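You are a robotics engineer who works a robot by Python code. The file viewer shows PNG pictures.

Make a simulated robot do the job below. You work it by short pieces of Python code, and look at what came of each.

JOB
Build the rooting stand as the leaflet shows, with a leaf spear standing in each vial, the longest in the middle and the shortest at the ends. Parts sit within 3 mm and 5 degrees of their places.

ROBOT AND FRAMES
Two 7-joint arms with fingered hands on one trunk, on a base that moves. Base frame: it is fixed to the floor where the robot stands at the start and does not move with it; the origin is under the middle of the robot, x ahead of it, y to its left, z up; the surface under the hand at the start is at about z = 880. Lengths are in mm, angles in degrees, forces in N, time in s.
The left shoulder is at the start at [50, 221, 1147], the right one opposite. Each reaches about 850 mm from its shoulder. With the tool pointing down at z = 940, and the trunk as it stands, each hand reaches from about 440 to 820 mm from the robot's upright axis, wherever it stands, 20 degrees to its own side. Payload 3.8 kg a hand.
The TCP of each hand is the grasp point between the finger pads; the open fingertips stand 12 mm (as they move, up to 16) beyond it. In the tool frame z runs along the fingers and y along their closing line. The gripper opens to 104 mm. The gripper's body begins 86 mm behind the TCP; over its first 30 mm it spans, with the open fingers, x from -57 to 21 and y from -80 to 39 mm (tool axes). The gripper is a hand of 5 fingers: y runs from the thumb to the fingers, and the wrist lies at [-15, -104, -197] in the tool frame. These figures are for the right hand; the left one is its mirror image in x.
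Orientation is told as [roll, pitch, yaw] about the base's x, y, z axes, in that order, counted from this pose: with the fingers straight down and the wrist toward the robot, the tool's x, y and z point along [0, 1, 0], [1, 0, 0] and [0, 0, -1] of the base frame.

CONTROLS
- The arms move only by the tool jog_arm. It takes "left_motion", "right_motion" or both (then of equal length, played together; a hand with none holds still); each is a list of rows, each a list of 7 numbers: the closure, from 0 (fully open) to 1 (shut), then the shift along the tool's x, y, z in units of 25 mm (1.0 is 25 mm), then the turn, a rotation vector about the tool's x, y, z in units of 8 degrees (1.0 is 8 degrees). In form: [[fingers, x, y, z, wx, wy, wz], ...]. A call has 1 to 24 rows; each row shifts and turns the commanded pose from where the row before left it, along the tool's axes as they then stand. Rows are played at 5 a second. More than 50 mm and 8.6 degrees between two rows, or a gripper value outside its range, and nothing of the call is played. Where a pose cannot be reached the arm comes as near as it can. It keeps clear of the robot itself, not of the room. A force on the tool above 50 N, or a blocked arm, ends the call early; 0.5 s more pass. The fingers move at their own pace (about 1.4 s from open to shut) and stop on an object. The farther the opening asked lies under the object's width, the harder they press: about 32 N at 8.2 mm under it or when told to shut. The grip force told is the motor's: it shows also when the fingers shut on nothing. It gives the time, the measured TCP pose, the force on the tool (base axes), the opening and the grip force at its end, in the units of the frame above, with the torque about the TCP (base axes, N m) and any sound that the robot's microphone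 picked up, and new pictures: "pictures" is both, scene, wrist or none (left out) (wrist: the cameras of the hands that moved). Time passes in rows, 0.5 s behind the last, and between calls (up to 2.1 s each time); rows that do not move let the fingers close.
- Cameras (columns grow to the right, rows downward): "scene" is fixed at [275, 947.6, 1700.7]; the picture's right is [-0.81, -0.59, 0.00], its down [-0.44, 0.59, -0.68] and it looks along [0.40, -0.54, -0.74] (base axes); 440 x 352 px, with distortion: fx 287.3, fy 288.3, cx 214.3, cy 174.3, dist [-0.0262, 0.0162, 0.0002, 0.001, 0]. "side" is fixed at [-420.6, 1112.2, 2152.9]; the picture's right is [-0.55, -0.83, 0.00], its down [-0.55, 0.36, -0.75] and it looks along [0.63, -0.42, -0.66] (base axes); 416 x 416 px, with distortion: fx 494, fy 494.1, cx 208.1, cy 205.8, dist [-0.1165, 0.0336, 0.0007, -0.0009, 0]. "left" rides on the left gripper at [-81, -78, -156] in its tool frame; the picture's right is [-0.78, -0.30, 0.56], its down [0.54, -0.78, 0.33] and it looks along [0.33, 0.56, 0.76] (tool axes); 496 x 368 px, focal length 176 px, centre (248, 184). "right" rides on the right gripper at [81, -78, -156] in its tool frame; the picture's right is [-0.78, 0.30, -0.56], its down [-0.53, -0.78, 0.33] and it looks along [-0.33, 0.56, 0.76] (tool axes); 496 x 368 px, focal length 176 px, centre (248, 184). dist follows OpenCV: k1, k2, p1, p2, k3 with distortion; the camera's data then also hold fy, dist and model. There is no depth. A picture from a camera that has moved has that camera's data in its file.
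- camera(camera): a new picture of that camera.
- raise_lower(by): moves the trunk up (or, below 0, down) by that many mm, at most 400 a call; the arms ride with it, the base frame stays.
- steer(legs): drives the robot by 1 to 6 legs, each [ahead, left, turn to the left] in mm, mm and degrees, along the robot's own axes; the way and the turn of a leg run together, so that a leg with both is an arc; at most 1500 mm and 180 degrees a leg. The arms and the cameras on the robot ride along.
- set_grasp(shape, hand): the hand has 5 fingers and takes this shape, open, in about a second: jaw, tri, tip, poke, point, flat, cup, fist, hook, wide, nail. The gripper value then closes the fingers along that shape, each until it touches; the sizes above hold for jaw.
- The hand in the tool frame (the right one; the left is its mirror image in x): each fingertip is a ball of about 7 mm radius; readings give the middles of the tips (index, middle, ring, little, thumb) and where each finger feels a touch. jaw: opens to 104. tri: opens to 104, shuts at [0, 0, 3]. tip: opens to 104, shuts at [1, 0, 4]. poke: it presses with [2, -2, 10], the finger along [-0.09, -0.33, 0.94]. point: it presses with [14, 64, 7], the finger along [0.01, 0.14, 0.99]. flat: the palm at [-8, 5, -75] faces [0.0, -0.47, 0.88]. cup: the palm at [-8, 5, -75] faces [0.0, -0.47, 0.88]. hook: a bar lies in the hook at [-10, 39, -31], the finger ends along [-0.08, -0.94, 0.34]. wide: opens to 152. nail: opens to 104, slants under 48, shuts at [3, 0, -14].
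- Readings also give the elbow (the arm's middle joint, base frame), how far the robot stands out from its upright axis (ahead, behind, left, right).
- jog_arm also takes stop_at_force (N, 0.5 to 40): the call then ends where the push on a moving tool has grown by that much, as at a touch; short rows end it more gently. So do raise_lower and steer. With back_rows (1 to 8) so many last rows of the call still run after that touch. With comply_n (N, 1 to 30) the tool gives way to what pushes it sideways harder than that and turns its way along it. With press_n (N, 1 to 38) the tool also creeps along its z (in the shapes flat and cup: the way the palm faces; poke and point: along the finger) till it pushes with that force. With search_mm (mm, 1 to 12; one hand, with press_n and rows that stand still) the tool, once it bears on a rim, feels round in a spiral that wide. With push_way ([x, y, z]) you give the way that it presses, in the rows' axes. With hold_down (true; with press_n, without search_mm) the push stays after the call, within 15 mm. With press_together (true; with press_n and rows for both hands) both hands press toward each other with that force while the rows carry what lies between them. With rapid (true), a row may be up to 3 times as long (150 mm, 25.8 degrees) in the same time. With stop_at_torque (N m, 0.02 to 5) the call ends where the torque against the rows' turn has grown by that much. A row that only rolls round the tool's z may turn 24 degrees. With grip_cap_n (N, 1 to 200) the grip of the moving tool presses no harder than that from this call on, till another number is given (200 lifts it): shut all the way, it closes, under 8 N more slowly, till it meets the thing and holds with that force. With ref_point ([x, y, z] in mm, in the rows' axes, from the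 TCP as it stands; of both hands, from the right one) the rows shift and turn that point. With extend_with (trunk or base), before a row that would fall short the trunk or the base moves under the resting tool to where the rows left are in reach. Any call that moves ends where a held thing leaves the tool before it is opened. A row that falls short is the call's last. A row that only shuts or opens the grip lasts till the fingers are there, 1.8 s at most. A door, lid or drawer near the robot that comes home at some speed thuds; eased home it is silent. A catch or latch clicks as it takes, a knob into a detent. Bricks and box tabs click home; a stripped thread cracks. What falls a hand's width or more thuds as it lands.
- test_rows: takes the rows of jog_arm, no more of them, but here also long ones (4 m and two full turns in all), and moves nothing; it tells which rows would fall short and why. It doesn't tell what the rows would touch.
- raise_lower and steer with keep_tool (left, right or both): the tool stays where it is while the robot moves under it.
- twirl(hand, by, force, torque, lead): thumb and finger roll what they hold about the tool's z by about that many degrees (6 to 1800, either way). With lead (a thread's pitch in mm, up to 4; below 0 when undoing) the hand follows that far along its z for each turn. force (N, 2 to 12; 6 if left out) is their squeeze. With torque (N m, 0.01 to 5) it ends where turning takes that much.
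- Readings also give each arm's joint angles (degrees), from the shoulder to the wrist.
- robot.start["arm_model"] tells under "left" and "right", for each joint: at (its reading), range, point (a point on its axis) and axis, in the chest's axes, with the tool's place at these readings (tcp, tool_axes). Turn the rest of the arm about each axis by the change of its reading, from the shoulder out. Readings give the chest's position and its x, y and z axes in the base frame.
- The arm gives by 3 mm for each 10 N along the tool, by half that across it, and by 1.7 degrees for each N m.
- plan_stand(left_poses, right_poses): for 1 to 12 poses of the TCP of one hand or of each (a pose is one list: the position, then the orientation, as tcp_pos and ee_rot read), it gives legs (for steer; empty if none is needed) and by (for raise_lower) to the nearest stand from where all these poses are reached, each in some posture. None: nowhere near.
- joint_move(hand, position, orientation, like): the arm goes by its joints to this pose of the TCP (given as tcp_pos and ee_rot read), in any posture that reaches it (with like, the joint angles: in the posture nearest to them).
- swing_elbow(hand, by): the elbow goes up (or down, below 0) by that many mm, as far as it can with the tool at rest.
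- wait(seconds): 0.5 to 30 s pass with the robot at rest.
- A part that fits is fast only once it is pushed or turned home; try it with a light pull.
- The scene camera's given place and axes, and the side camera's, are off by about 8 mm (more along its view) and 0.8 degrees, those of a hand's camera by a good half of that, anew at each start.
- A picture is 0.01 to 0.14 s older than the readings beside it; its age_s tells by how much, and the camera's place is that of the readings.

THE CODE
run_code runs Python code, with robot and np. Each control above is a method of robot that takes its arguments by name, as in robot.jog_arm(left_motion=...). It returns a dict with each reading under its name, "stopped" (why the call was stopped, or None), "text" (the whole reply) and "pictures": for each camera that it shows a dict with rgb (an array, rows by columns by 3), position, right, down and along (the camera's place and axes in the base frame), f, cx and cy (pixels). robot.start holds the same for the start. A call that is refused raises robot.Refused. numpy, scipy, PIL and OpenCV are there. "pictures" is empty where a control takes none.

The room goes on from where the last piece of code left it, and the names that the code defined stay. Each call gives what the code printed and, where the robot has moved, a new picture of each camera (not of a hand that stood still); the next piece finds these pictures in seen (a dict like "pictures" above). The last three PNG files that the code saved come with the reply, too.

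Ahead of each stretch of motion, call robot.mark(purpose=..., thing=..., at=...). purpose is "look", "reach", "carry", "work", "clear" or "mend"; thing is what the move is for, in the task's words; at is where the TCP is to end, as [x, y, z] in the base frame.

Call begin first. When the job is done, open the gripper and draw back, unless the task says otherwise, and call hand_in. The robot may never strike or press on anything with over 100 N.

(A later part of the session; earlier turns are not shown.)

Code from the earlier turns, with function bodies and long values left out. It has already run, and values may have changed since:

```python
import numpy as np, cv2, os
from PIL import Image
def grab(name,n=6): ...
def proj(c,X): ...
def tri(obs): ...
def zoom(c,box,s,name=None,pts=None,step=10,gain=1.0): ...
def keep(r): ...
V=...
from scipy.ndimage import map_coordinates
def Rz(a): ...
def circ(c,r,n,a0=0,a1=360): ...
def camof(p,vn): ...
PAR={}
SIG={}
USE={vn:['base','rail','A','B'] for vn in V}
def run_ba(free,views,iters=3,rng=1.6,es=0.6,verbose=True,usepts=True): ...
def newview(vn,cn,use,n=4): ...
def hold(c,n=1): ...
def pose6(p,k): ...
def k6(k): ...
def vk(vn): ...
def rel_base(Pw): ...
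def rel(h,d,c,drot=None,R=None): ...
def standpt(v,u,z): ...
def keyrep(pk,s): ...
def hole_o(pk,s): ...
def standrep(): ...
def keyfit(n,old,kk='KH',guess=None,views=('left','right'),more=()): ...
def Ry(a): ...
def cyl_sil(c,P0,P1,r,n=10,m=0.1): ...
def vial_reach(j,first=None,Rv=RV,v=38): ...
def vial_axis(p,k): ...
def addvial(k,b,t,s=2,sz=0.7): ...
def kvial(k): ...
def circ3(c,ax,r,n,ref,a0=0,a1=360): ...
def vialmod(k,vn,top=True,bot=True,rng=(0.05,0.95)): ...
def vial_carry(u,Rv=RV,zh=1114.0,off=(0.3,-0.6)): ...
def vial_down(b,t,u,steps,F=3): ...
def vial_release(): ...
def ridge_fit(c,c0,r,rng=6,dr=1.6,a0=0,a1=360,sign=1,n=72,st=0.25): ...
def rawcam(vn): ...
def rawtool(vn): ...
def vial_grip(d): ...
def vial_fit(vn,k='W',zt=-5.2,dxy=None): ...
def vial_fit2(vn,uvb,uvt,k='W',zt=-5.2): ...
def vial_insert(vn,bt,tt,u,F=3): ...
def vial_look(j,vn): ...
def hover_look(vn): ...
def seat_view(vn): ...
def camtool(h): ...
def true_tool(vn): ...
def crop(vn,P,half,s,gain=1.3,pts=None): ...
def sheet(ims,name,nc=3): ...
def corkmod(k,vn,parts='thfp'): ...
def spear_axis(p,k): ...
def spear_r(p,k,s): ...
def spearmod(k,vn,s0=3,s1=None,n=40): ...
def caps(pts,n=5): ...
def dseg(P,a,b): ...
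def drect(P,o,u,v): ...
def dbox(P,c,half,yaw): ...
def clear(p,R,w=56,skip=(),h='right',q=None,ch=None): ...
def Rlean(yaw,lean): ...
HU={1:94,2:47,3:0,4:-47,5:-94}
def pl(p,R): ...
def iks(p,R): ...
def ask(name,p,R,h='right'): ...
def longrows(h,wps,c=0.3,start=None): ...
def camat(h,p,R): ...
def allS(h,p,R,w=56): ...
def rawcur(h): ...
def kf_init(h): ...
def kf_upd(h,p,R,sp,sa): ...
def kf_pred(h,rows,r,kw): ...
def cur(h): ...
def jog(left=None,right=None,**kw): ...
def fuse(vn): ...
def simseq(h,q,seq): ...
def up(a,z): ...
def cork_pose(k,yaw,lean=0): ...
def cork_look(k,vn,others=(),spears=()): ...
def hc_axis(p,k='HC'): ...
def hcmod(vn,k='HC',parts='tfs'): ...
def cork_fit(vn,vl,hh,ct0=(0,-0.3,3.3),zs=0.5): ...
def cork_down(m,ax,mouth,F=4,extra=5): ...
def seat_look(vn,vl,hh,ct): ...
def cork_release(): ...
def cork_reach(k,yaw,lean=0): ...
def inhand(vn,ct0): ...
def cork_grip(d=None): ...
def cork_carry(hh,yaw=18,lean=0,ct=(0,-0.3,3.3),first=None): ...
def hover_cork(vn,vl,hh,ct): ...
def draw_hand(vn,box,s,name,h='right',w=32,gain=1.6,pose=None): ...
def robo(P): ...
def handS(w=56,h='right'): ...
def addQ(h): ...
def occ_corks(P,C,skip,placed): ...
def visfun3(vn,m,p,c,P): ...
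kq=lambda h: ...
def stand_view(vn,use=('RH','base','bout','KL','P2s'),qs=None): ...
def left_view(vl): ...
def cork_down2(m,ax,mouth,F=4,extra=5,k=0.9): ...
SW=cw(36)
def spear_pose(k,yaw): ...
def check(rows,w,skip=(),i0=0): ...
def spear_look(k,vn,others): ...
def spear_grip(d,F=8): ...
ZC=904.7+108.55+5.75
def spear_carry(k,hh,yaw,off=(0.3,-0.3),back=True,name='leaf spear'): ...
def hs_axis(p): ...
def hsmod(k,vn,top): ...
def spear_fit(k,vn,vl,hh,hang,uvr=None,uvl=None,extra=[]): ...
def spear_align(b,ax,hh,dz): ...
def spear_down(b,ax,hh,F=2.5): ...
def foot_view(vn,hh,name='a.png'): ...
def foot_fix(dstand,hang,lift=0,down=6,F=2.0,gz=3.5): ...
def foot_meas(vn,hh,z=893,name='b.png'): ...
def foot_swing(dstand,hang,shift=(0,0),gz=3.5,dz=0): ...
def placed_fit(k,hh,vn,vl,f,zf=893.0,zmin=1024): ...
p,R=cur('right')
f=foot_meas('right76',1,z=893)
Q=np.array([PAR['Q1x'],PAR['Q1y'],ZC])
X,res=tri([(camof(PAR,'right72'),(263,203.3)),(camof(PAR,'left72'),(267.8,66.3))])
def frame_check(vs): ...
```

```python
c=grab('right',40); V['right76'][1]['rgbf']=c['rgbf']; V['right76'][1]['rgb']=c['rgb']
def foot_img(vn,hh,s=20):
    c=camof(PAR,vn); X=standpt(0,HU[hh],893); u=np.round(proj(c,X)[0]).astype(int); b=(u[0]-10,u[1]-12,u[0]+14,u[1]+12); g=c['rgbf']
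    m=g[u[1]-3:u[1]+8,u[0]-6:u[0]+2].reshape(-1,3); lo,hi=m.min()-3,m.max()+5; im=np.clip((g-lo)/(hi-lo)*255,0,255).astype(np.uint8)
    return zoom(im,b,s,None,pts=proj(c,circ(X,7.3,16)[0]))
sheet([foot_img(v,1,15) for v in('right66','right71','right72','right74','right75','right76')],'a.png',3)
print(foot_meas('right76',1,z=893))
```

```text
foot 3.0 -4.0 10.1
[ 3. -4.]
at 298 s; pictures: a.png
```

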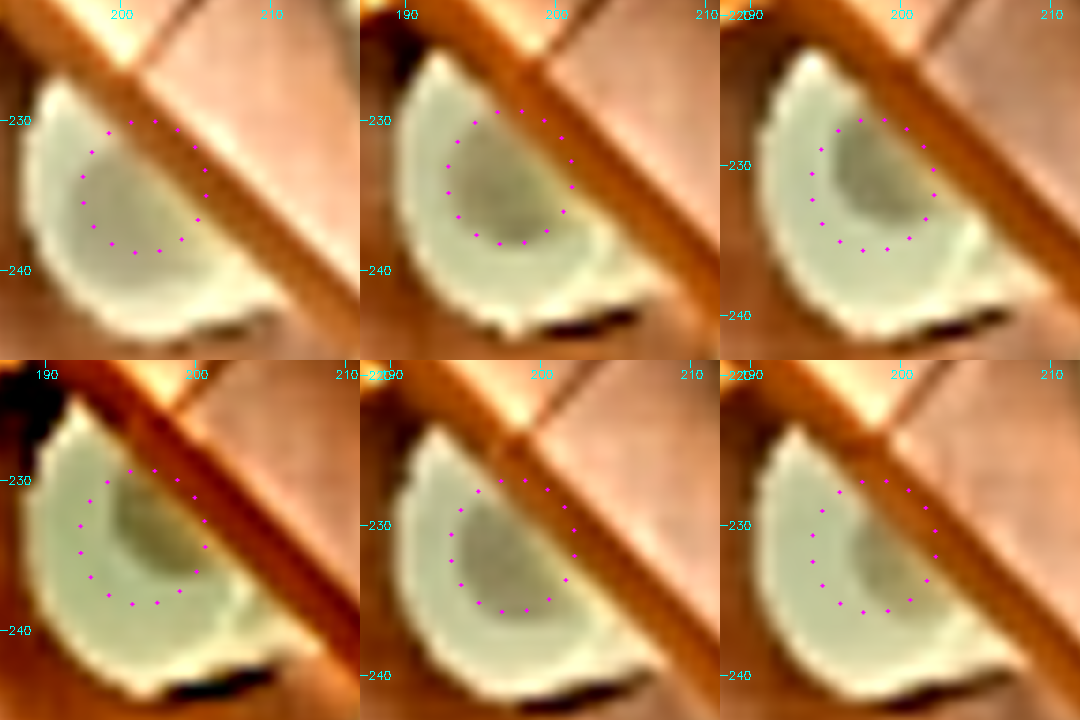

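```python
def spear_now(hh,tip,foot,z):
    b=standpt(foot[0],HU[hh]+foot[1],893); return b+(tip-b)*(z-893)/(tip[2]-893)
Xt,res=tri([(camof(PAR,'right76'),(265,208.7)),(camof(PAR,'left76'),(265.4,65))])
pt,Rt=true_tool('right76'); g=spear_now(1,Xt,(3,-4),pt[2]-3.8); gt=Rt.T@(g-pt); print(np.round(gt,2))
d=Rt@np.r_[gt[:2]-[1.2,0.6],0]; d[2]=0.3; print(d)
robot.mark(purpose='mend',thing='short leaf spear',at=[float(x) for x in pt+d])
r=jog(right=[rel('right',d,SW)]+hold(1,1),grip_cap_n=1)
if not r.get('right_touch'): r=jog(right=hold(1,3))
stand_view('right77'); f=foot_meas('right77',1,z=893)
sheet([foot_img('right77',1,20),crop('right77',g,24,10,gain=2.2)],'a.png',2)
```

```text
[-3.4   3.81  4.03]
[ 4.99 -2.54  0.3 ]
right pos [644.5, 394.3, 1034.5] rot [-1.9, -1.3, 28.1] F [-0.4, -0.5, -0.2] T [0.02, 0.01, -0.01] w 2.3 gf 0.5 q [106, 16, -85, 102, -116, 82, -113]
   tips [[8.2, 8.8, 4.3], [-8.0, 3.8, 4.5], [-24.9, -7.2, -55.9], [-37.0, -8.6, -62.1], [0.2, -9.9, 3.3]] touch [None, [-3.1, 1.7, 4.5], None, None, [0.9, -3.0, 3.0]] meanF None
   kf innov [ 0.1  0.6 -0.6] [0.   0.12 0.  ] est [ 644.4  393.7 1035. ] [-1.96 -1.4  28.1 ]
right77 RH 64 med|r| px 0.46; right77 base 42 med|r| px 0.24; right77 bout 42 med|r| px 0.08; right77 KL 68 med|r| px 0.28; right77 P2s 56 med|r| px 0.47; right77 Q1@right77 31 med|r| px 0.2; right77 Q2@right77 1 med|r| px 1.04; right77 Q3@right77 28 med|r| px 0.12; right77 Q4@right77 41 med|r| px 0.17; right77 Q5@right77 28 med|r| px 0.24; 
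   cam innov [-0.   0.3  0.2] [-0.08  0.    0.04] est [ 644.4  393.7 1035. ] [-1.97 -1.39 28.11]
foot 7.0 3.5 10.3
at 300 s; pictures: scene, right, side, a.png
```

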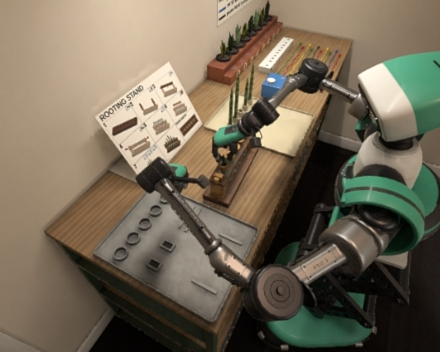

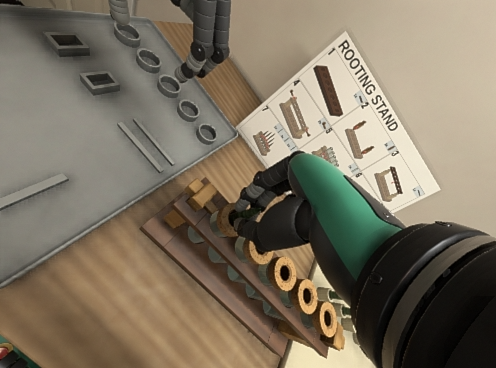

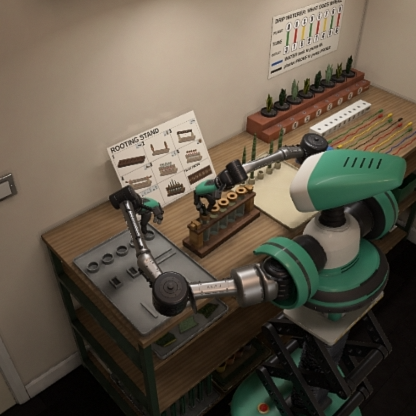

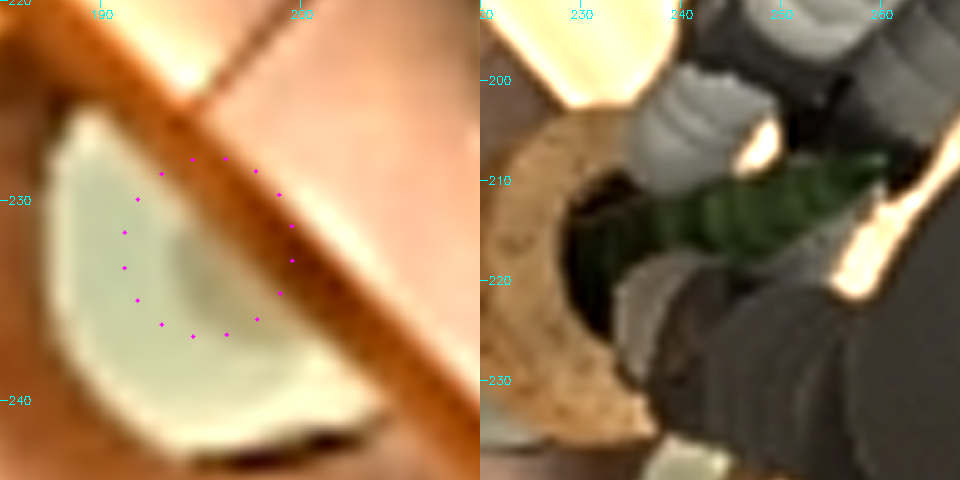

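```python
def foot_meas(vn,hh,z=893,lim=7.3):
    c=camof(PAR,vn); g=c['rgbf'][...,1:].mean(2); X0=standpt(0,HU[hh],z); d=c['position']-X0; a=np.degrees(np.arctan2(d[1],d[0]))
    Pin,Pout=[circ([0,0,0],rr,30,a-55,a+75)[0] for rr in (5.6,9.0)]; xs=np.arange(-7,7.01,0.25); S=np.full((len(xs),len(xs)),-9.)
    f=lambda P:map_coordinates(g,proj(c,P).T[::-1],order=1)
    for i,x in enumerate(xs):
        for j,y in enumerate(xs):
            if x*x+y*y>lim*lim: continue
            X=standpt(x,HU[hh]+y,z); a_,b_=f(Pout+X),f(Pin+X); ref=np.median(a_); S[i,j]=np.mean(np.where(b_<0.68*ref,-1,np.clip(a_-b_,-3,12)))
    i,j=np.unravel_index(S.argmax(),S.shape); print('foot',xs[i],xs[j],round(S.max(),1)); return np.array([xs[i],xs[j]])
for v in ('right66','right71','right72','right75','right76','right77'): foot_meas(v,1)
r=jog(right=hold(1,3))
```

```text
foot -3.5 -1.25 9.1
foot 0.25 -0.25 10.0
foot 3.25 -0.5 12.0
foot 0.25 -1.5 11.2
foot 3.0 -4.0 10.9
foot 2.25 -3.25 9.9
right pos [644.4, 394.3, 1034.4] rot [-1.9, -1.3, 28.1] F [-0.2, 0.4, 0.6] T [-0.03, 0.0, -0.01] w 1.3 gf 0.1 q [106, 16, -85, 102, -116, 82, -113]
   tips [[9.2, 8.5, 4.0], [-8.0, 3.8, 4.5], [-24.9, -6.9, -57.1], [-35.6, -7.4, -63.1], [0.2, -9.9, 3.3]] touch [None, [-2.7, 1.3, 4.2], None, None, [0.7, -3.3, 3.4]] meanF [-0.13, 0.24, 0.3]
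at 301 s; pictures: scene, side
```

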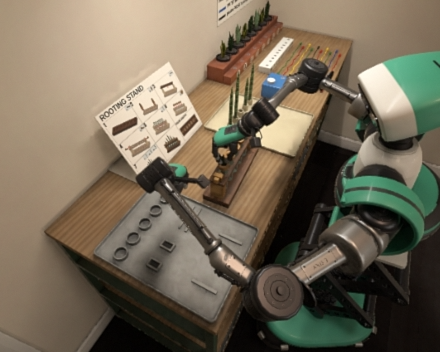

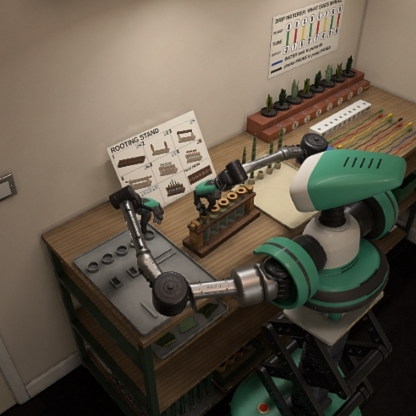

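```python
r=jog(right=hold(1,3),grip_cap_n=2)
tc=r.get('right_touch')
if tc and tc[0] and tc[1] and tc[4]:
    r=jog(right=[rel('right',[0,0,1.6],1)])
stand_view('right78'); f=foot_meas('right78',1,z=894.5)
sheet([foot_img('right78',1,20),crop('right78',g,24,10,gain=2.2)],'a.png',2)
```

```text
right pos [644.5, 394.3, 1034.3] rot [-1.9, -1.3, 28.1] F [1.0, 0.4, -0.5] T [0.0, 0.03, 0.01] w 3.0 gf 2.3 q [106, 16, -85, 102, -116, 82, -113]
   tips [[9.2, 8.6, 3.1], [-8.3, 3.1, 4.1], [-25.6, -6.8, -58.9], [-37.1, -8.2, -64.3], [1.0, -10.0, 1.7]] touch [[4.5, 5.6, 4.2], [-3.8, 2.8, 3.3], None, None, [0.5, -1.6, 3.0]] meanF [0.0, 0.02, 0.0]
right pos [644.8, 393.2, 1037.5] rot [-1.9, -1.3, 28.1] F [0.5, 0.4, 0.8] T [-0.01, 0.0, 0.0] w 3.0 gf 1.9 q [106, 16, -85, 102, -116, 82, -113]
   tips [[9.2, 8.6, 3.1], [-8.3, 3.1, 4.1], [-25.6, -6.8, -58.9], [-37.0, -7.5, -65.0], [1.0, -10.0, 1.7]] touch [[4.4, 5.7, 3.2], [-3.1, 2.7, 4.0], None, None, [0.9, -2.3, 3.1]] meanF None
right78 RH 62 med|r| px 0.44; right78 base 43 med|r| px 0.28; right78 bout 42 med|r| px 0.08; right78 KL 70 med|r| px 0.2; right78 P2s 54 med|r| px 0.37; right78 Q1@right78 35 med|r| px 0.2; right78 Q3@right78 27 med|r| px 0.09; right78 Q4@right78 43 med|r| px 0.09; right78 Q5@right78 26 med|r| px 0.21; 
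   cam innov [-0.5 -0.3 -0.7] [0.07 0.06 0.08] est [ 644.4  393.7 1036.5] [-1.95 -1.39 28.12]
foot -2.5 -2.5 10.4
at 302 s; pictures: scene, side, a.png
```

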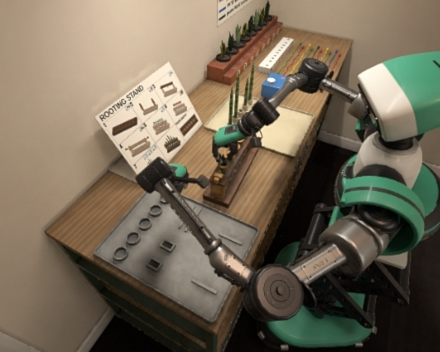

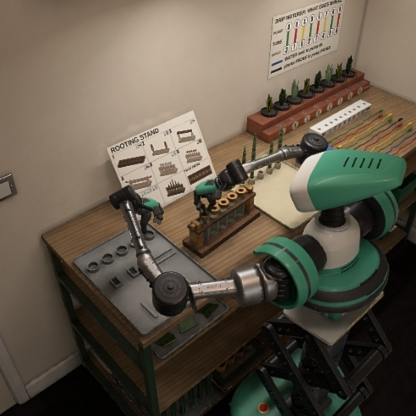

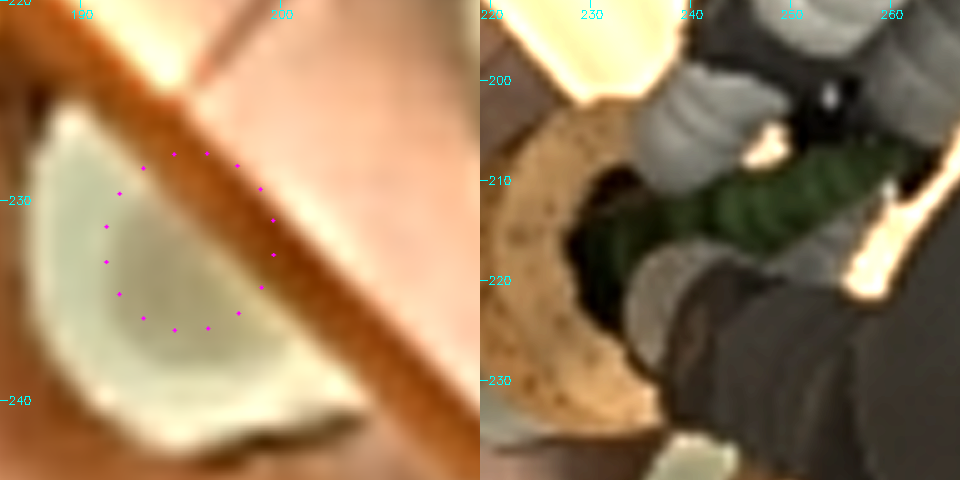

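```python
r=foot_swing([4.7,2.3],140,shift=(-2.3,0.2),dz=-0.4)
stand_view('right79'); f=foot_meas('right79',1,z=894.2)
sheet([foot_img('right79',1,20),crop('right79',g,24,10,gain=2.2)],'a.png',2)
```

```text
turn [ 1.34 -1.74  0.  ] shift [-2.4  -0.35 -0.46]
right pos [641.2, 392.8, 1036.9] rot [-1.8, -3.4, 28.1] F [-0.3, -0.4, -1.4] T [0.04, 0.0, 0.0] w 3.0 gf 1.2 q [106, 17, -85, 104, -118, 82, -111]
   tips [[9.2, 8.6, 3.1], [-8.3, 3.1, 4.1], [-25.6, -6.8, -58.9], [-37.0, -7.5, -65.0], [1.0, -10.0, 1.7]] touch [[4.4, 5.7, 3.6], [-2.5, 1.8, 4.2], None, None, [1.4, -1.5, 2.8]] meanF None
right79 RH 64 med|r| px 0.43; right79 base 43 med|r| px 0.23; right79 bout 42 med|r| px 0.07; right79 KL 69 med|r| px 0.2; right79 P2s 53 med|r| px 0.37; right79 Q1@right79 37 med|r| px 0.2; right79 Q3@right79 27 med|r| px 0.11; right79 Q4@right79 43 med|r| px 0.12; right79 Q5@right79 24 med|r| px 0.26; 
   cam innov [-0.4 -0.8  0.5] [-0.18  0.2   0.08] est [ 641.9  393.2 1036.1] [-1.6  -3.52 28.11]
foot -1.25 1.0 10.6
at 302 s; pictures: scene, side, a.png
```

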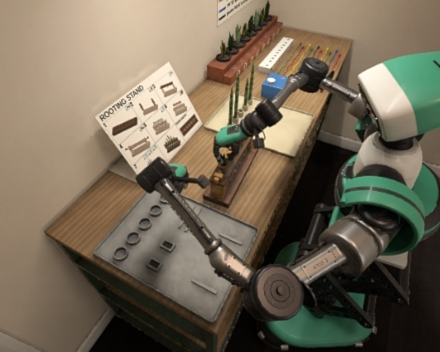

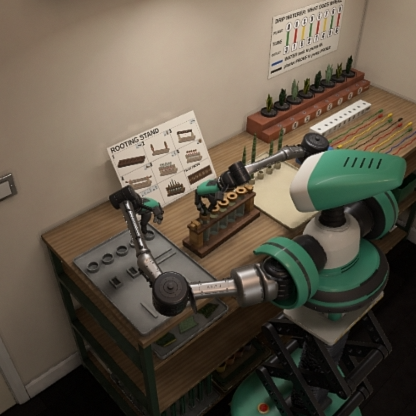

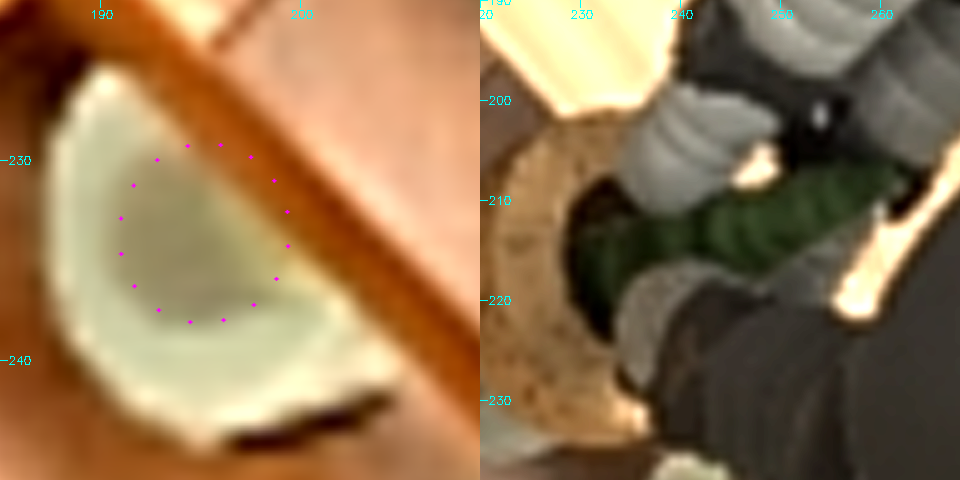

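```python
r=jog(right=[rel('right',[0,0,-0.9],1),rel('right',[0,0,-0.8],1)]+hold(1,1),grip_cap_n=1)
stand_view('right80'); f=foot_meas('right80',1,z=893)
if np.linalg.norm(f)<2.3:
    p,R=cur('right'); robot.mark(purpose='clear',thing='short leaf spear',at=[float(p[0]),float(p[1]),float(p[2]+45)])
    r=jog(right=hold(SW,1))
    stand_view('right81'); f=foot_meas('right81',1,z=893); left_view('left81')
    sheet([foot_img('right80',1,20),foot_img('right81',1,20),crop('right81',g+[0,0,10],24,10,gain=2.2),crop('left81',g+[0,0,10],24,10,gain=2.2)],'a.png',2)
```

```text
right pos [641.8, 392.7, 1035.9] rot [-1.8, -3.2, 28.1] F [0.4, 0.4, -0.1] T [0.03, 0.01, 0.0] w 2.5 gf 1.0 q [106, 17, -85, 104, -118, 82, -111]
   tips [[9.2, 8.6, 3.1], [-8.3, 3.1, 4.1], [-24.8, -7.1, -58.2], [-36.0, -7.7, -64.4], [-1.0, -8.9, 3.0]] touch [[3.3, 6.4, 3.6], [-3.5, 2.7, 3.5], None, None, [0.3, -3.5, 3.2]] meanF None
right80 RH 64 med|r| px 0.39; right80 base 42 med|r| px 0.27; right80 bout 41 med|r| px 0.06; right80 KL 71 med|r| px 0.29; right80 P2s 53 med|r| px 0.41; right80 Q1@right80 35 med|r| px 0.21; right80 Q2@right80 2 med|r| px 0.54; right80 Q3@right80 29 med|r| px 0.13; right80 Q4@right80 42 med|r| px 0.12; right80 Q5@right80 23 med|r| px 0.29; 
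   cam innov [ 0.2 -0.6  0.6] [-0.1   0.1   0.07] est [ 641.9  393.1 1034.5] [-1.6  -3.5  28.12]
foot 5.0 -2.0 10.6
at 303 s; pictures: scene, side
```

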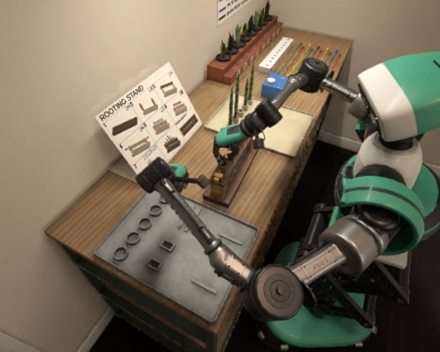

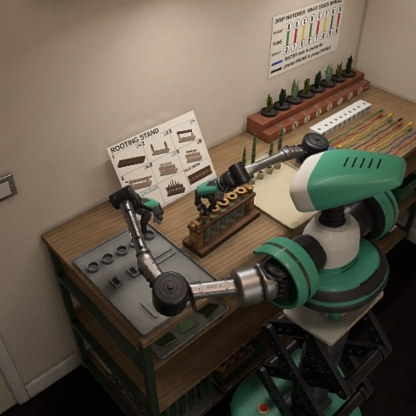

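```python
left_view('left80')
sheet([foot_img('right79',1,20),foot_img('right80',1,20),crop('right79',g+[0,0,10],24,10,gain=2.4),crop('right80',g+[0,0,10],24,10,gain=2.4)],'a.png',2)
newview('side80','side',[],30); newview('scene80','scene',[],30); X=standpt(0,94,892.5); Q=np.array([PAR['Q1x'],PAR['Q1y'],ZC])
sheet([crop(v,standpt(0,80,940),18,14,gain=2.6,pts=np.array([X+(Q-X)*s for s in np.linspace(0.1,0.7,6)])) for v in('side76','side80')],'b.png',2)
# empty vials' bottoms, seen while they hung in the left hand
sheet([zoom(V[v][1],(274,215,304,245),16,None,gain=2.2) for v in('left38','left41')]+[zoom(V['left32'][1],(272,215,302,245),16,None,gain=2.0),zoom(V['right58'][1],(148,232,178,262),16,None,gain=2.2)],'c.png',2)
```

```text
at 303 s; pictures: a.png, b.png, c.png
```

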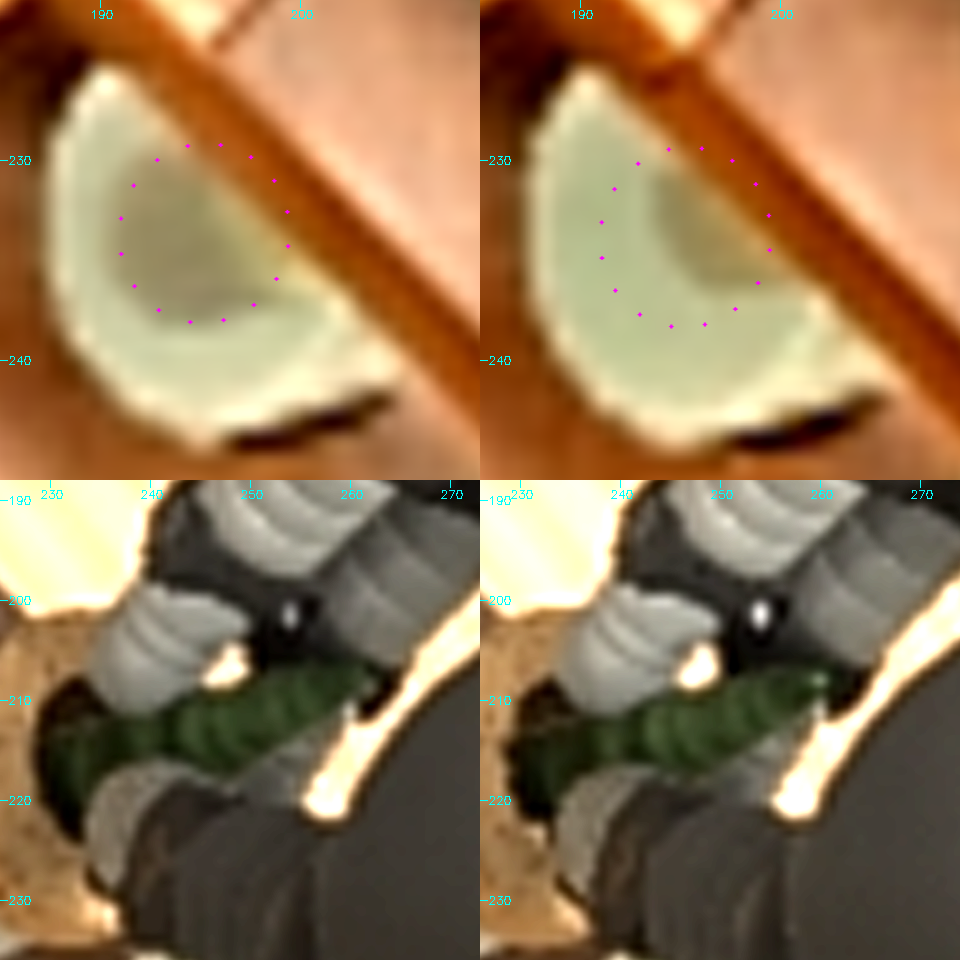

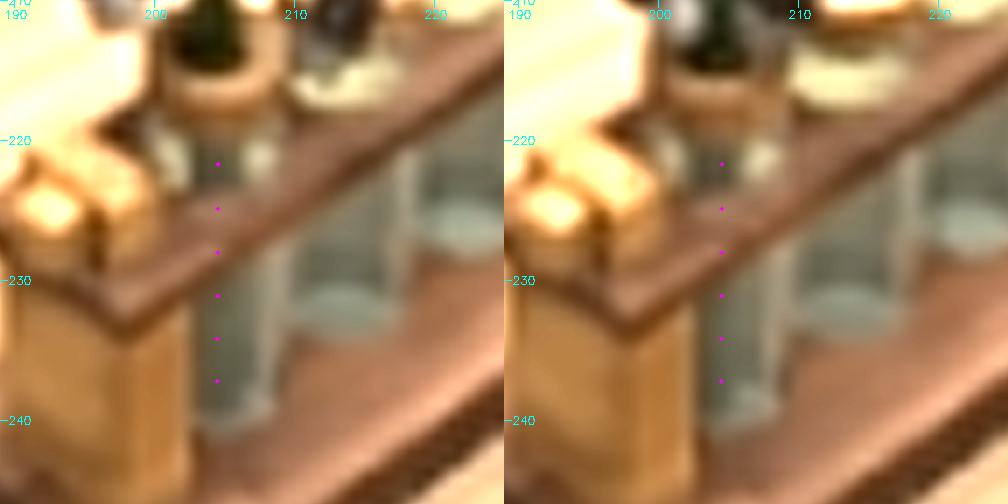

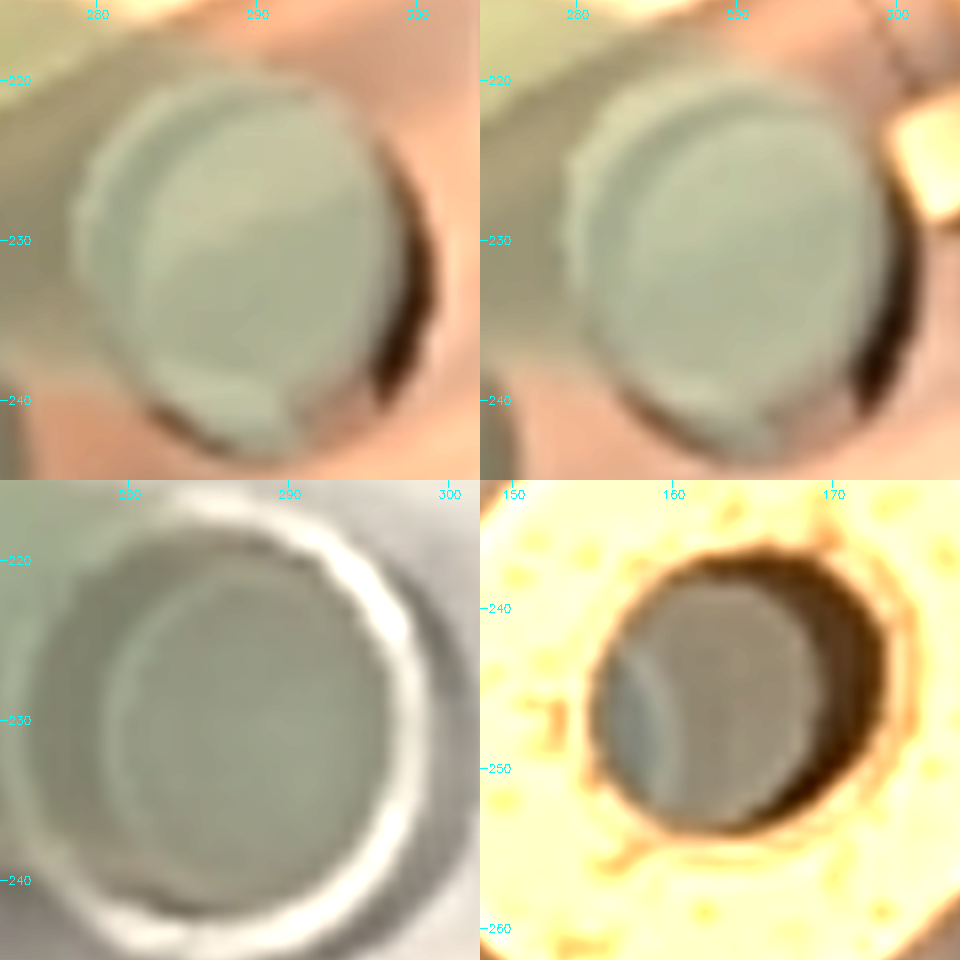

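```python
p,R=cur('right'); robot.mark(purpose='clear',thing='short leaf spear',at=[float(p[0]),float(p[1]),float(p[2]+45)])
r=jog(right=hold(SW,1))
stand_view('right81'); f1=foot_meas('right81',1,z=893); left_view('left81')
r=keep(robot.wait(seconds=2.0))
stand_view('right82'); f2=foot_meas('right82',1,z=893); left_view('left82')
sheet([foot_img('right81',1,14),crop('right81',g+[0,0,10],24,7,gain=2.2),crop('left81',g+[0,0,10],24,7,gain=2.2),foot_img('right82',1,14),crop('right82',g+[0,0,10],24,7,gain=2.2),crop('left82',g+[0,0,10],24,7,gain=2.2)],'a.png',3)
```

```text
right pos [641.6, 392.7, 1036.1] rot [-1.8, -3.2, 28.1] F [-0.1, 0.3, 0.3] T [-0.01, 0.04, 0.0] w 35.8 gf 0.0 q [106, 17, -85, 104, -118, 82, -111]
   tips [[9.7, 25.2, 3.2], [-7.5, 25.0, 4.8], [-24.5, -8.1, -54.7], [-37.0, -8.1, -62.3], [0.3, -24.9, 2.9]] touch None meanF [0.04, 0.01, -0.17]
right81 RH 64 med|r| px 0.4; right81 base 43 med|r| px 0.26; right81 bout 42 med|r| px 0.07; right81 KL 70 med|r| px 0.26; right81 P2s 56 med|r| px 0.39; right81 Q1@right81 43 med|r| px 0.17; right81 Q2@right81 6 med|r| px 0.38; right81 Q3@right81 29 med|r| px 0.13; right81 Q4@right81 41 med|r| px 0.12; right81 Q5@right81 22 med|r| px 0.27; 
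   cam innov [-0.  -0.5  0.7] [-0.11  0.07  0.08] est [ 641.9  393.1 1034.6] [-1.61 -3.49 28.14]
foot 4.75 -2.25 11.7
right82 RH 64 med|r| px 0.37; right82 base 42 med|r| px 0.24; right82 bout 42 med|r| px 0.07; right82 KL 70 med|r| px 0.29; right82 P2s 55 med|r| px 0.38; right82 Q1@right82 43 med|r| px 0.21; right82 Q2@right82 7 med|r| px 0.38; right82 Q3@right82 29 med|r| px 0.13; right82 Q4@right82 42 med|r| px 0.12; right82 Q5@right82 22 med|r| px 0.24; 
   cam innov [-0.1 -0.4  0.6] [-0.1   0.05  0.06] est [ 641.9  393.  1034.7] [-1.62 -3.47 28.14]
foot 4.75 -2.25 11.6
at 307 s; pictures: scene, right, side, a.png
```

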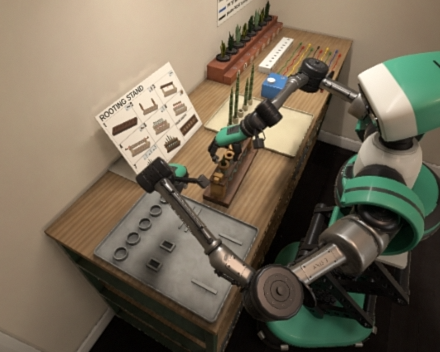

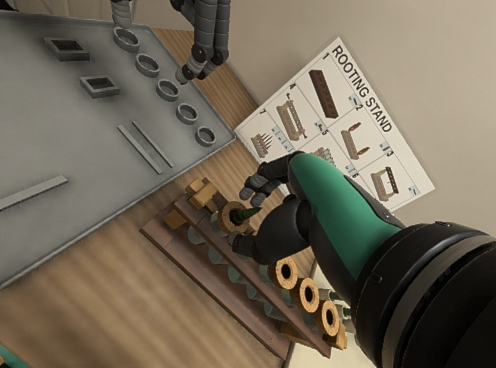

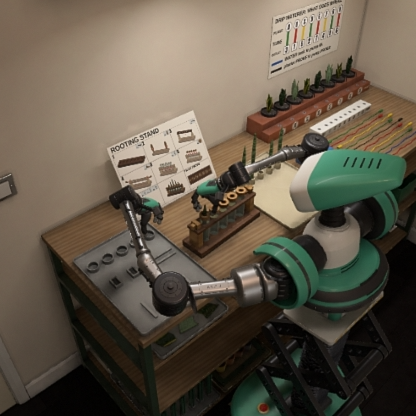

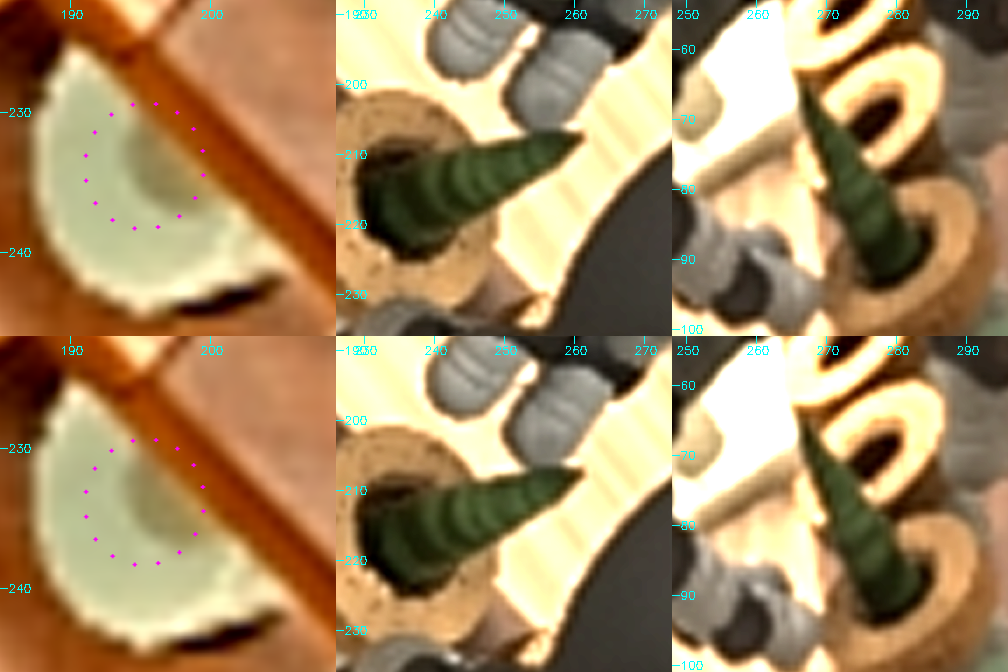

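```python
Xt,res=tri([(camof(PAR,'right82'),(261.6,207.2)),(camof(PAR,'left82'),(265.9,64.5))]); print('tip',np.round(rel_base(Xt)-[0,94,0],2),res)
pt,Rt=true_tool('right82'); g=spear_now(1,Xt,f2,pt[2]-3.8); gt=Rt.T@(g-pt); print(np.round(gt,2))
d=Rt@np.r_[gt[:2]-[0.9,1.0],0]; d[2]=0.0; print(d)
robot.mark(purpose='mend',thing='short leaf spear',at=[float(x) for x in pt+d])
r=jog(right=[rel('right',d,SW)]+hold(1,1),grip_cap_n=2.5)
tc=r.get('right_touch')
if not(tc and tc[0] and tc[1] and tc[4] and r['right_finger_force']>1.5): r=jog(right=hold(1,3))
stand_view('right83'); f=foot_meas('right83',1,z=893)
gs=rel_base(g)[:2]-[0,94]; print('grip',gs)
r=jog(right=[rel('right',Rz(PAR['byaw'])@np.r_[-0.3*gs,1.5],1)])
stand_view('right84'); f=foot_meas('right84',1,z=894.5)
sheet([foot_img('right83',1,20),foot_img('right84',1,20)],'a.png',2)
```

```text
tip [ -0.05  -1.08 157.42] [array([-0.1,  0.1]), array([-0.1, -0. ])]
[1.03 2.36 3.92]
[1.13 0.76 0.  ]
right pos [643.1, 393.5, 1035.1] rot [-1.8, -3.2, 28.1] F [-1.2, 0.4, 0.3] T [0.03, 0.01, -0.02] w 0.0 gf 3.1 q [106, 17, -85, 104, -119, 81, -111]
   tips [[9.1, 11.0, 4.1], [-9.2, 2.5, 3.4], [-24.9, -7.5, -55.8], [-36.8, -8.2, -62.6], [-0.3, -6.1, 3.6]] touch [[3.8, 6.9, 3.2], [-3.3, 2.4, 3.8], None, None, [1.1, -0.3, 3.7]] meanF None
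right83 RH 64 med|r| px 0.48; right83 base 44 med|r| px 0.28; right83 bout 41 med|r| px 0.09; right83 KL 70 med|r| px 0.28; right83 P2s 57 med|r| px 0.46; right83 Q1@right83 37 med|r| px 0.27; right83 Q2@right83 1 med|r| px 0.23; right83 Q3@right83 30 med|r| px 0.11; right83 Q4@right83 41 med|r| px 0.15; right83 Q5@right83 24 med|r| px 0.21; 
   cam innov [ 0.  -0.3 -0. ] [-0.13  0.08  0.01] est [ 643.1  393.8 1034.7] [-1.63 -3.46 28.15]
foot -1.5 -4.25 10.8
grip [ 0.82 -1.29]
right pos [643.2, 394.2, 1037.7] rot [-1.8, -3.2, 28.1] F [0.1, 0.0, 0.0] T [0.03, 0.0, 0.03] w 0.0 gf 2.4 q [106, 17, -85, 104, -118, 82, -111]
   tips [[7.7, 10.7, 4.4], [-9.2, 2.5, 3.4], [-24.4, -5.1, -59.8], [-35.7, -8.1, -65.0], [-0.6, -5.0, 3.7]] touch [[3.2, 7.5, 3.9], [-2.9, 1.8, 4.1], None, None, [-0.6, 1.5, 3.5]] meanF None
right84 RH 62 med|r| px 0.49; right84 base 43 med|r| px 0.27; right84 bout 41 med|r| px 0.09; right84 KL 71 med|r| px 0.31; right84 P2s 60 med|r| px 0.43; right84 Q1@right84 25 med|r| px 0.64; right84 Q2@right84 2 med|r| px 0.61; right84 Q3@right84 31 med|r| px 0.12; right84 Q4@right84 41 med|r| px 0.12; right84 Q5@right84 22 med|r| px 0.26; 
   cam innov [-0.1  0.4 -0. ] [-0.15  0.1  -0.02] est [ 642.7  394.1 1036.2] [-1.64 -3.44 28.14]
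foot 1.75 -3.0 12.0
at 310 s; pictures: scene, right, side, a.png
```

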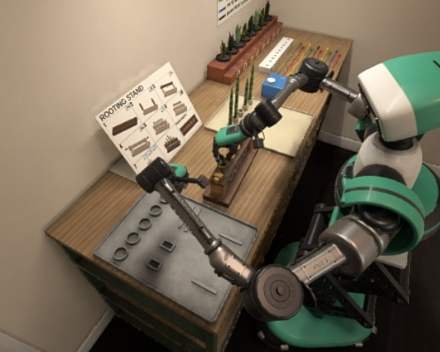

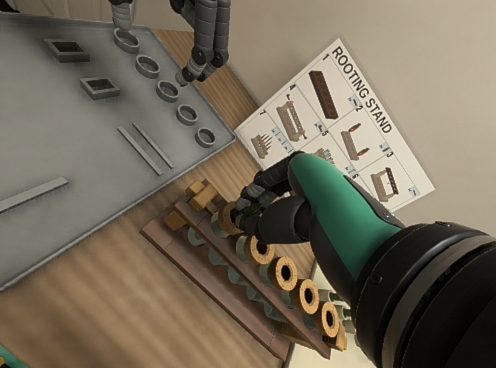

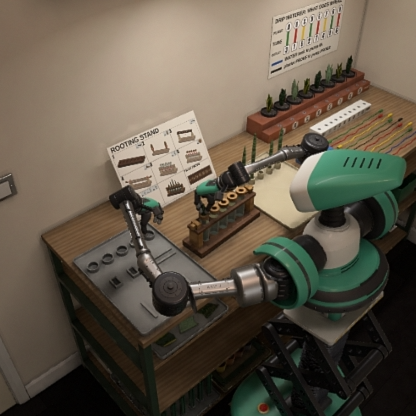

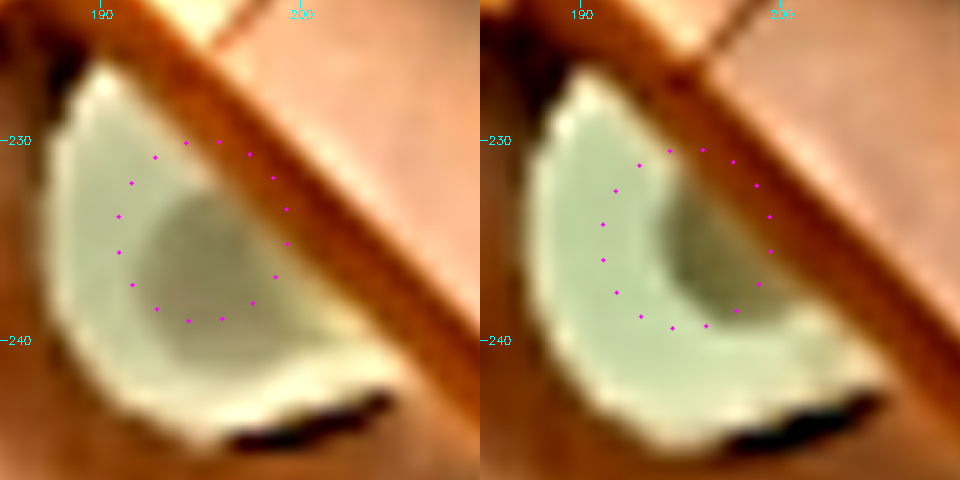

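```python
r=foot_swing([1.4,3.2],140,shift=(-3.1,-0.3),dz=0)
stand_view('right85'); f=foot_meas('right85',1,z=894.5)
sheet([foot_img('right85',1,20),crop('right85',g,24,10,gain=2.2)],'a.png',2)
```

```text
turn [ 1.43 -0.31  0.  ] shift [-3.   -1.   -0.03]
right pos [639.1, 393.6, 1036.3] rot [-0.5, -4.4, 27.9] F [-0.1, 0.7, 0.6] T [0.03, 0.03, 0.01] w 0.0 gf 2.5 q [106, 18, -85, 106, -120, 81, -110]
   tips [[7.7, 10.7, 4.4], [-9.2, 2.5, 3.4], [-24.4, -5.1, -59.8], [-35.7, -8.1, -65.0], [-0.6, -5.0, 3.7]] touch [[4.4, 7.6, 4.1], [-2.7, 1.8, 4.1], None, None, [-1.1, 1.2, 4.7]] meanF None
right85 RH 69 med|r| px 0.44; right85 base 46 med|r| px 0.21; right85 bout 42 med|r| px 0.08; right85 KL 62 med|r| px 0.28; right85 P2s 59 med|r| px 0.4; right85 Q1@right85 35 med|r| px 0.49; right85 Q2@right85 1 med|r| px 0.35; right85 Q3@right85 30 med|r| px 0.12; right85 Q4@right85 43 med|r| px 0.16; right85 Q5@right85 18 med|r| px 0.24; 
   cam innov [-0.3  0.4 -0.3] [ 0.06 -0.06  0.02] est [ 639.7  393.2 1036.1] [-0.51 -4.39 28.07]
foot 1.75 -1.0 12.0
at 310 s; pictures: scene, right, side, a.png
```

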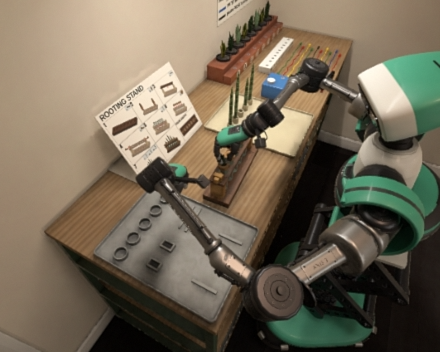

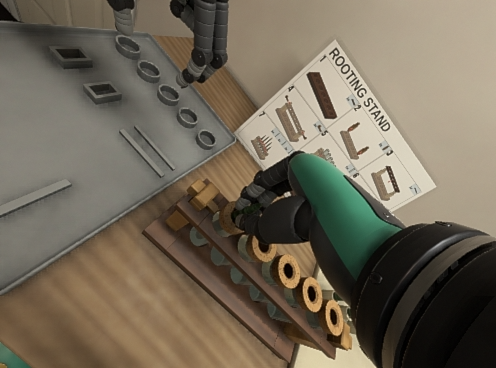

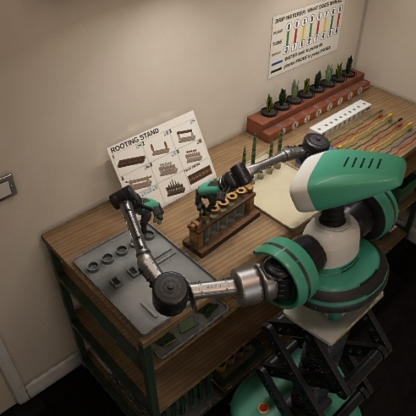

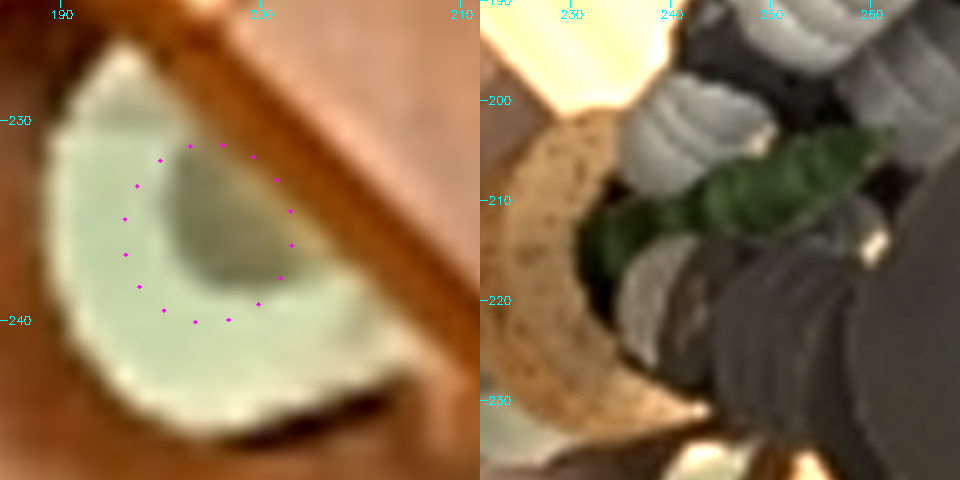

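```python
def foot_meas(vn,hh,z=893,lim=7.5):
    c=camof(PAR,vn); g=c['rgbf'][...,1:].mean(2); X0=standpt(0,HU[hh],z); d=c['position']-X0; a=np.degrees(np.arctan2(d[1],d[0]))
    Pin,Pout=[circ([0,0,0],rr,30,a-55,a+85)[0] for rr in (5.9,8.5)]; xs=np.arange(-7,7.01,0.25); S=np.full((len(xs),len(xs)),-9.)
    f=lambda P:map_coordinates(g,proj(c,P).T[::-1],order=1)
    for i,x in enumerate(xs):
        for j,y in enumerate(xs):
            if x*x+y*y>lim*lim: continue
            X=standpt(x,HU[hh]+y,z); a_,b_=f(Pout+X),f(Pin+X); ref=np.median(a_); S[i,j]=np.mean(np.where(b_<0.55*ref,0,np.sqrt(np.clip(a_-b_,0,0.35*ref))))
    i,j=np.unravel_index(S.argmax(),S.shape); print(vn,'foot',xs[i],xs[j],round(S.max(),1)); return np.array([xs[i],xs[j]])
for v,z in (('right66',893),('right71',894),('right72',893),('right76',893),('right79',894),('right82',893),('right83',893),('right84',894.5),('right85',894.5)): f=foot_meas(v,1,z)
```

```text
right66 foot -4.0 -1.25 2.8
right71 foot -0.25 -0.25 3.0
right72 foot 3.75 0.25 3.5
right76 foot 2.75 -4.0 3.1
right79 foot -1.5 1.0 3.1
right82 foot 4.75 -2.25 3.2
right83 foot -1.75 -4.5 3.1
right84 foot 3.0 -3.25 4.5
right85 foot 3.25 -0.75 4.4
at 310 s; pictures: none, as the robot has not moved
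```

```python
r=foot_swing([-3.2,0.75],140)
```

```text
turn [0.04 1.38 0.  ] shift [ 0.08 -0.    0.04]
right pos [639.5, 393.9, 1036.1] rot [0.0, -3.5, 27.9] F [-0.7, 0.0, 0.1] T [-0.01, 0.04, 0.01] w 0.0 gf 2.1 q [106, 18, -84, 105, -119, 80, -110]
   tips [[7.7, 10.7, 4.4], [-9.2, 2.5, 3.4], [-24.4, -5.1, -59.8], [-35.7, -8.1, -65.0], [-0.6, -5.0, 3.7]] touch [[4.2, 7.9, 3.9], [-2.7, 2.3, 4.0], None, None, [-0.3, 1.6, 4.3]] meanF None
at 311 s; pictures: scene, side
```

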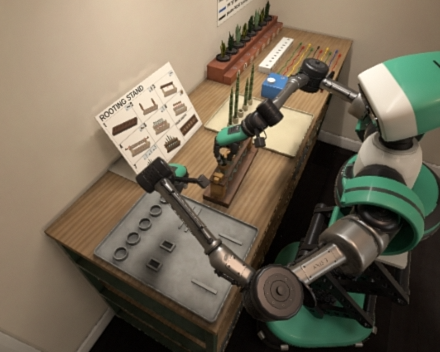

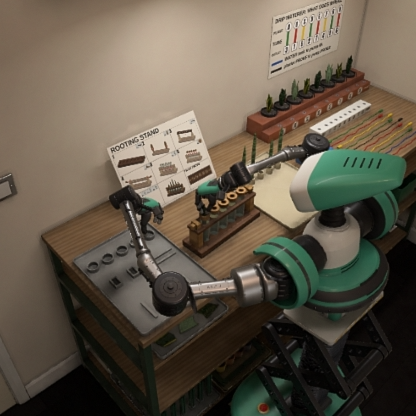

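```python
stand_view('right86'); f=foot_meas('right86',1,z=894.5)
sheet([foot_img('right85',1),foot_img('right86',1)],'a.png',2)
Image.fromarray(np.clip(camof(PAR,'right86')['rgbf']*1.4,0,255).astype(np.uint8)).resize((992,736)).save('b.png')
```

```text
right86 RH 67 med|r| px 0.43; right86 base 44 med|r| px 0.28; right86 bout 41 med|r| px 0.11; right86 KL 60 med|r| px 0.28; right86 P2s 53 med|r| px 0.37; right86 Q1@right86 35 med|r| px 0.56; right86 Q2@right86 1 med|r| px 0.49; right86 Q3@right86 29 med|r| px 0.15; right86 Q4@right86 42 med|r| px 0.11; right86 Q5@right86 17 med|r| px 0.23; 
   cam innov [ 0.1  0.4 -0.6] [ 0.09 -0.66  0.06] est [ 639.8  393.2 1036.1] [ 0.14 -3.27 28.03]
right86 foot 1.75 -0.25 4.4
at 311 s; pictures: a.png, b.png
```

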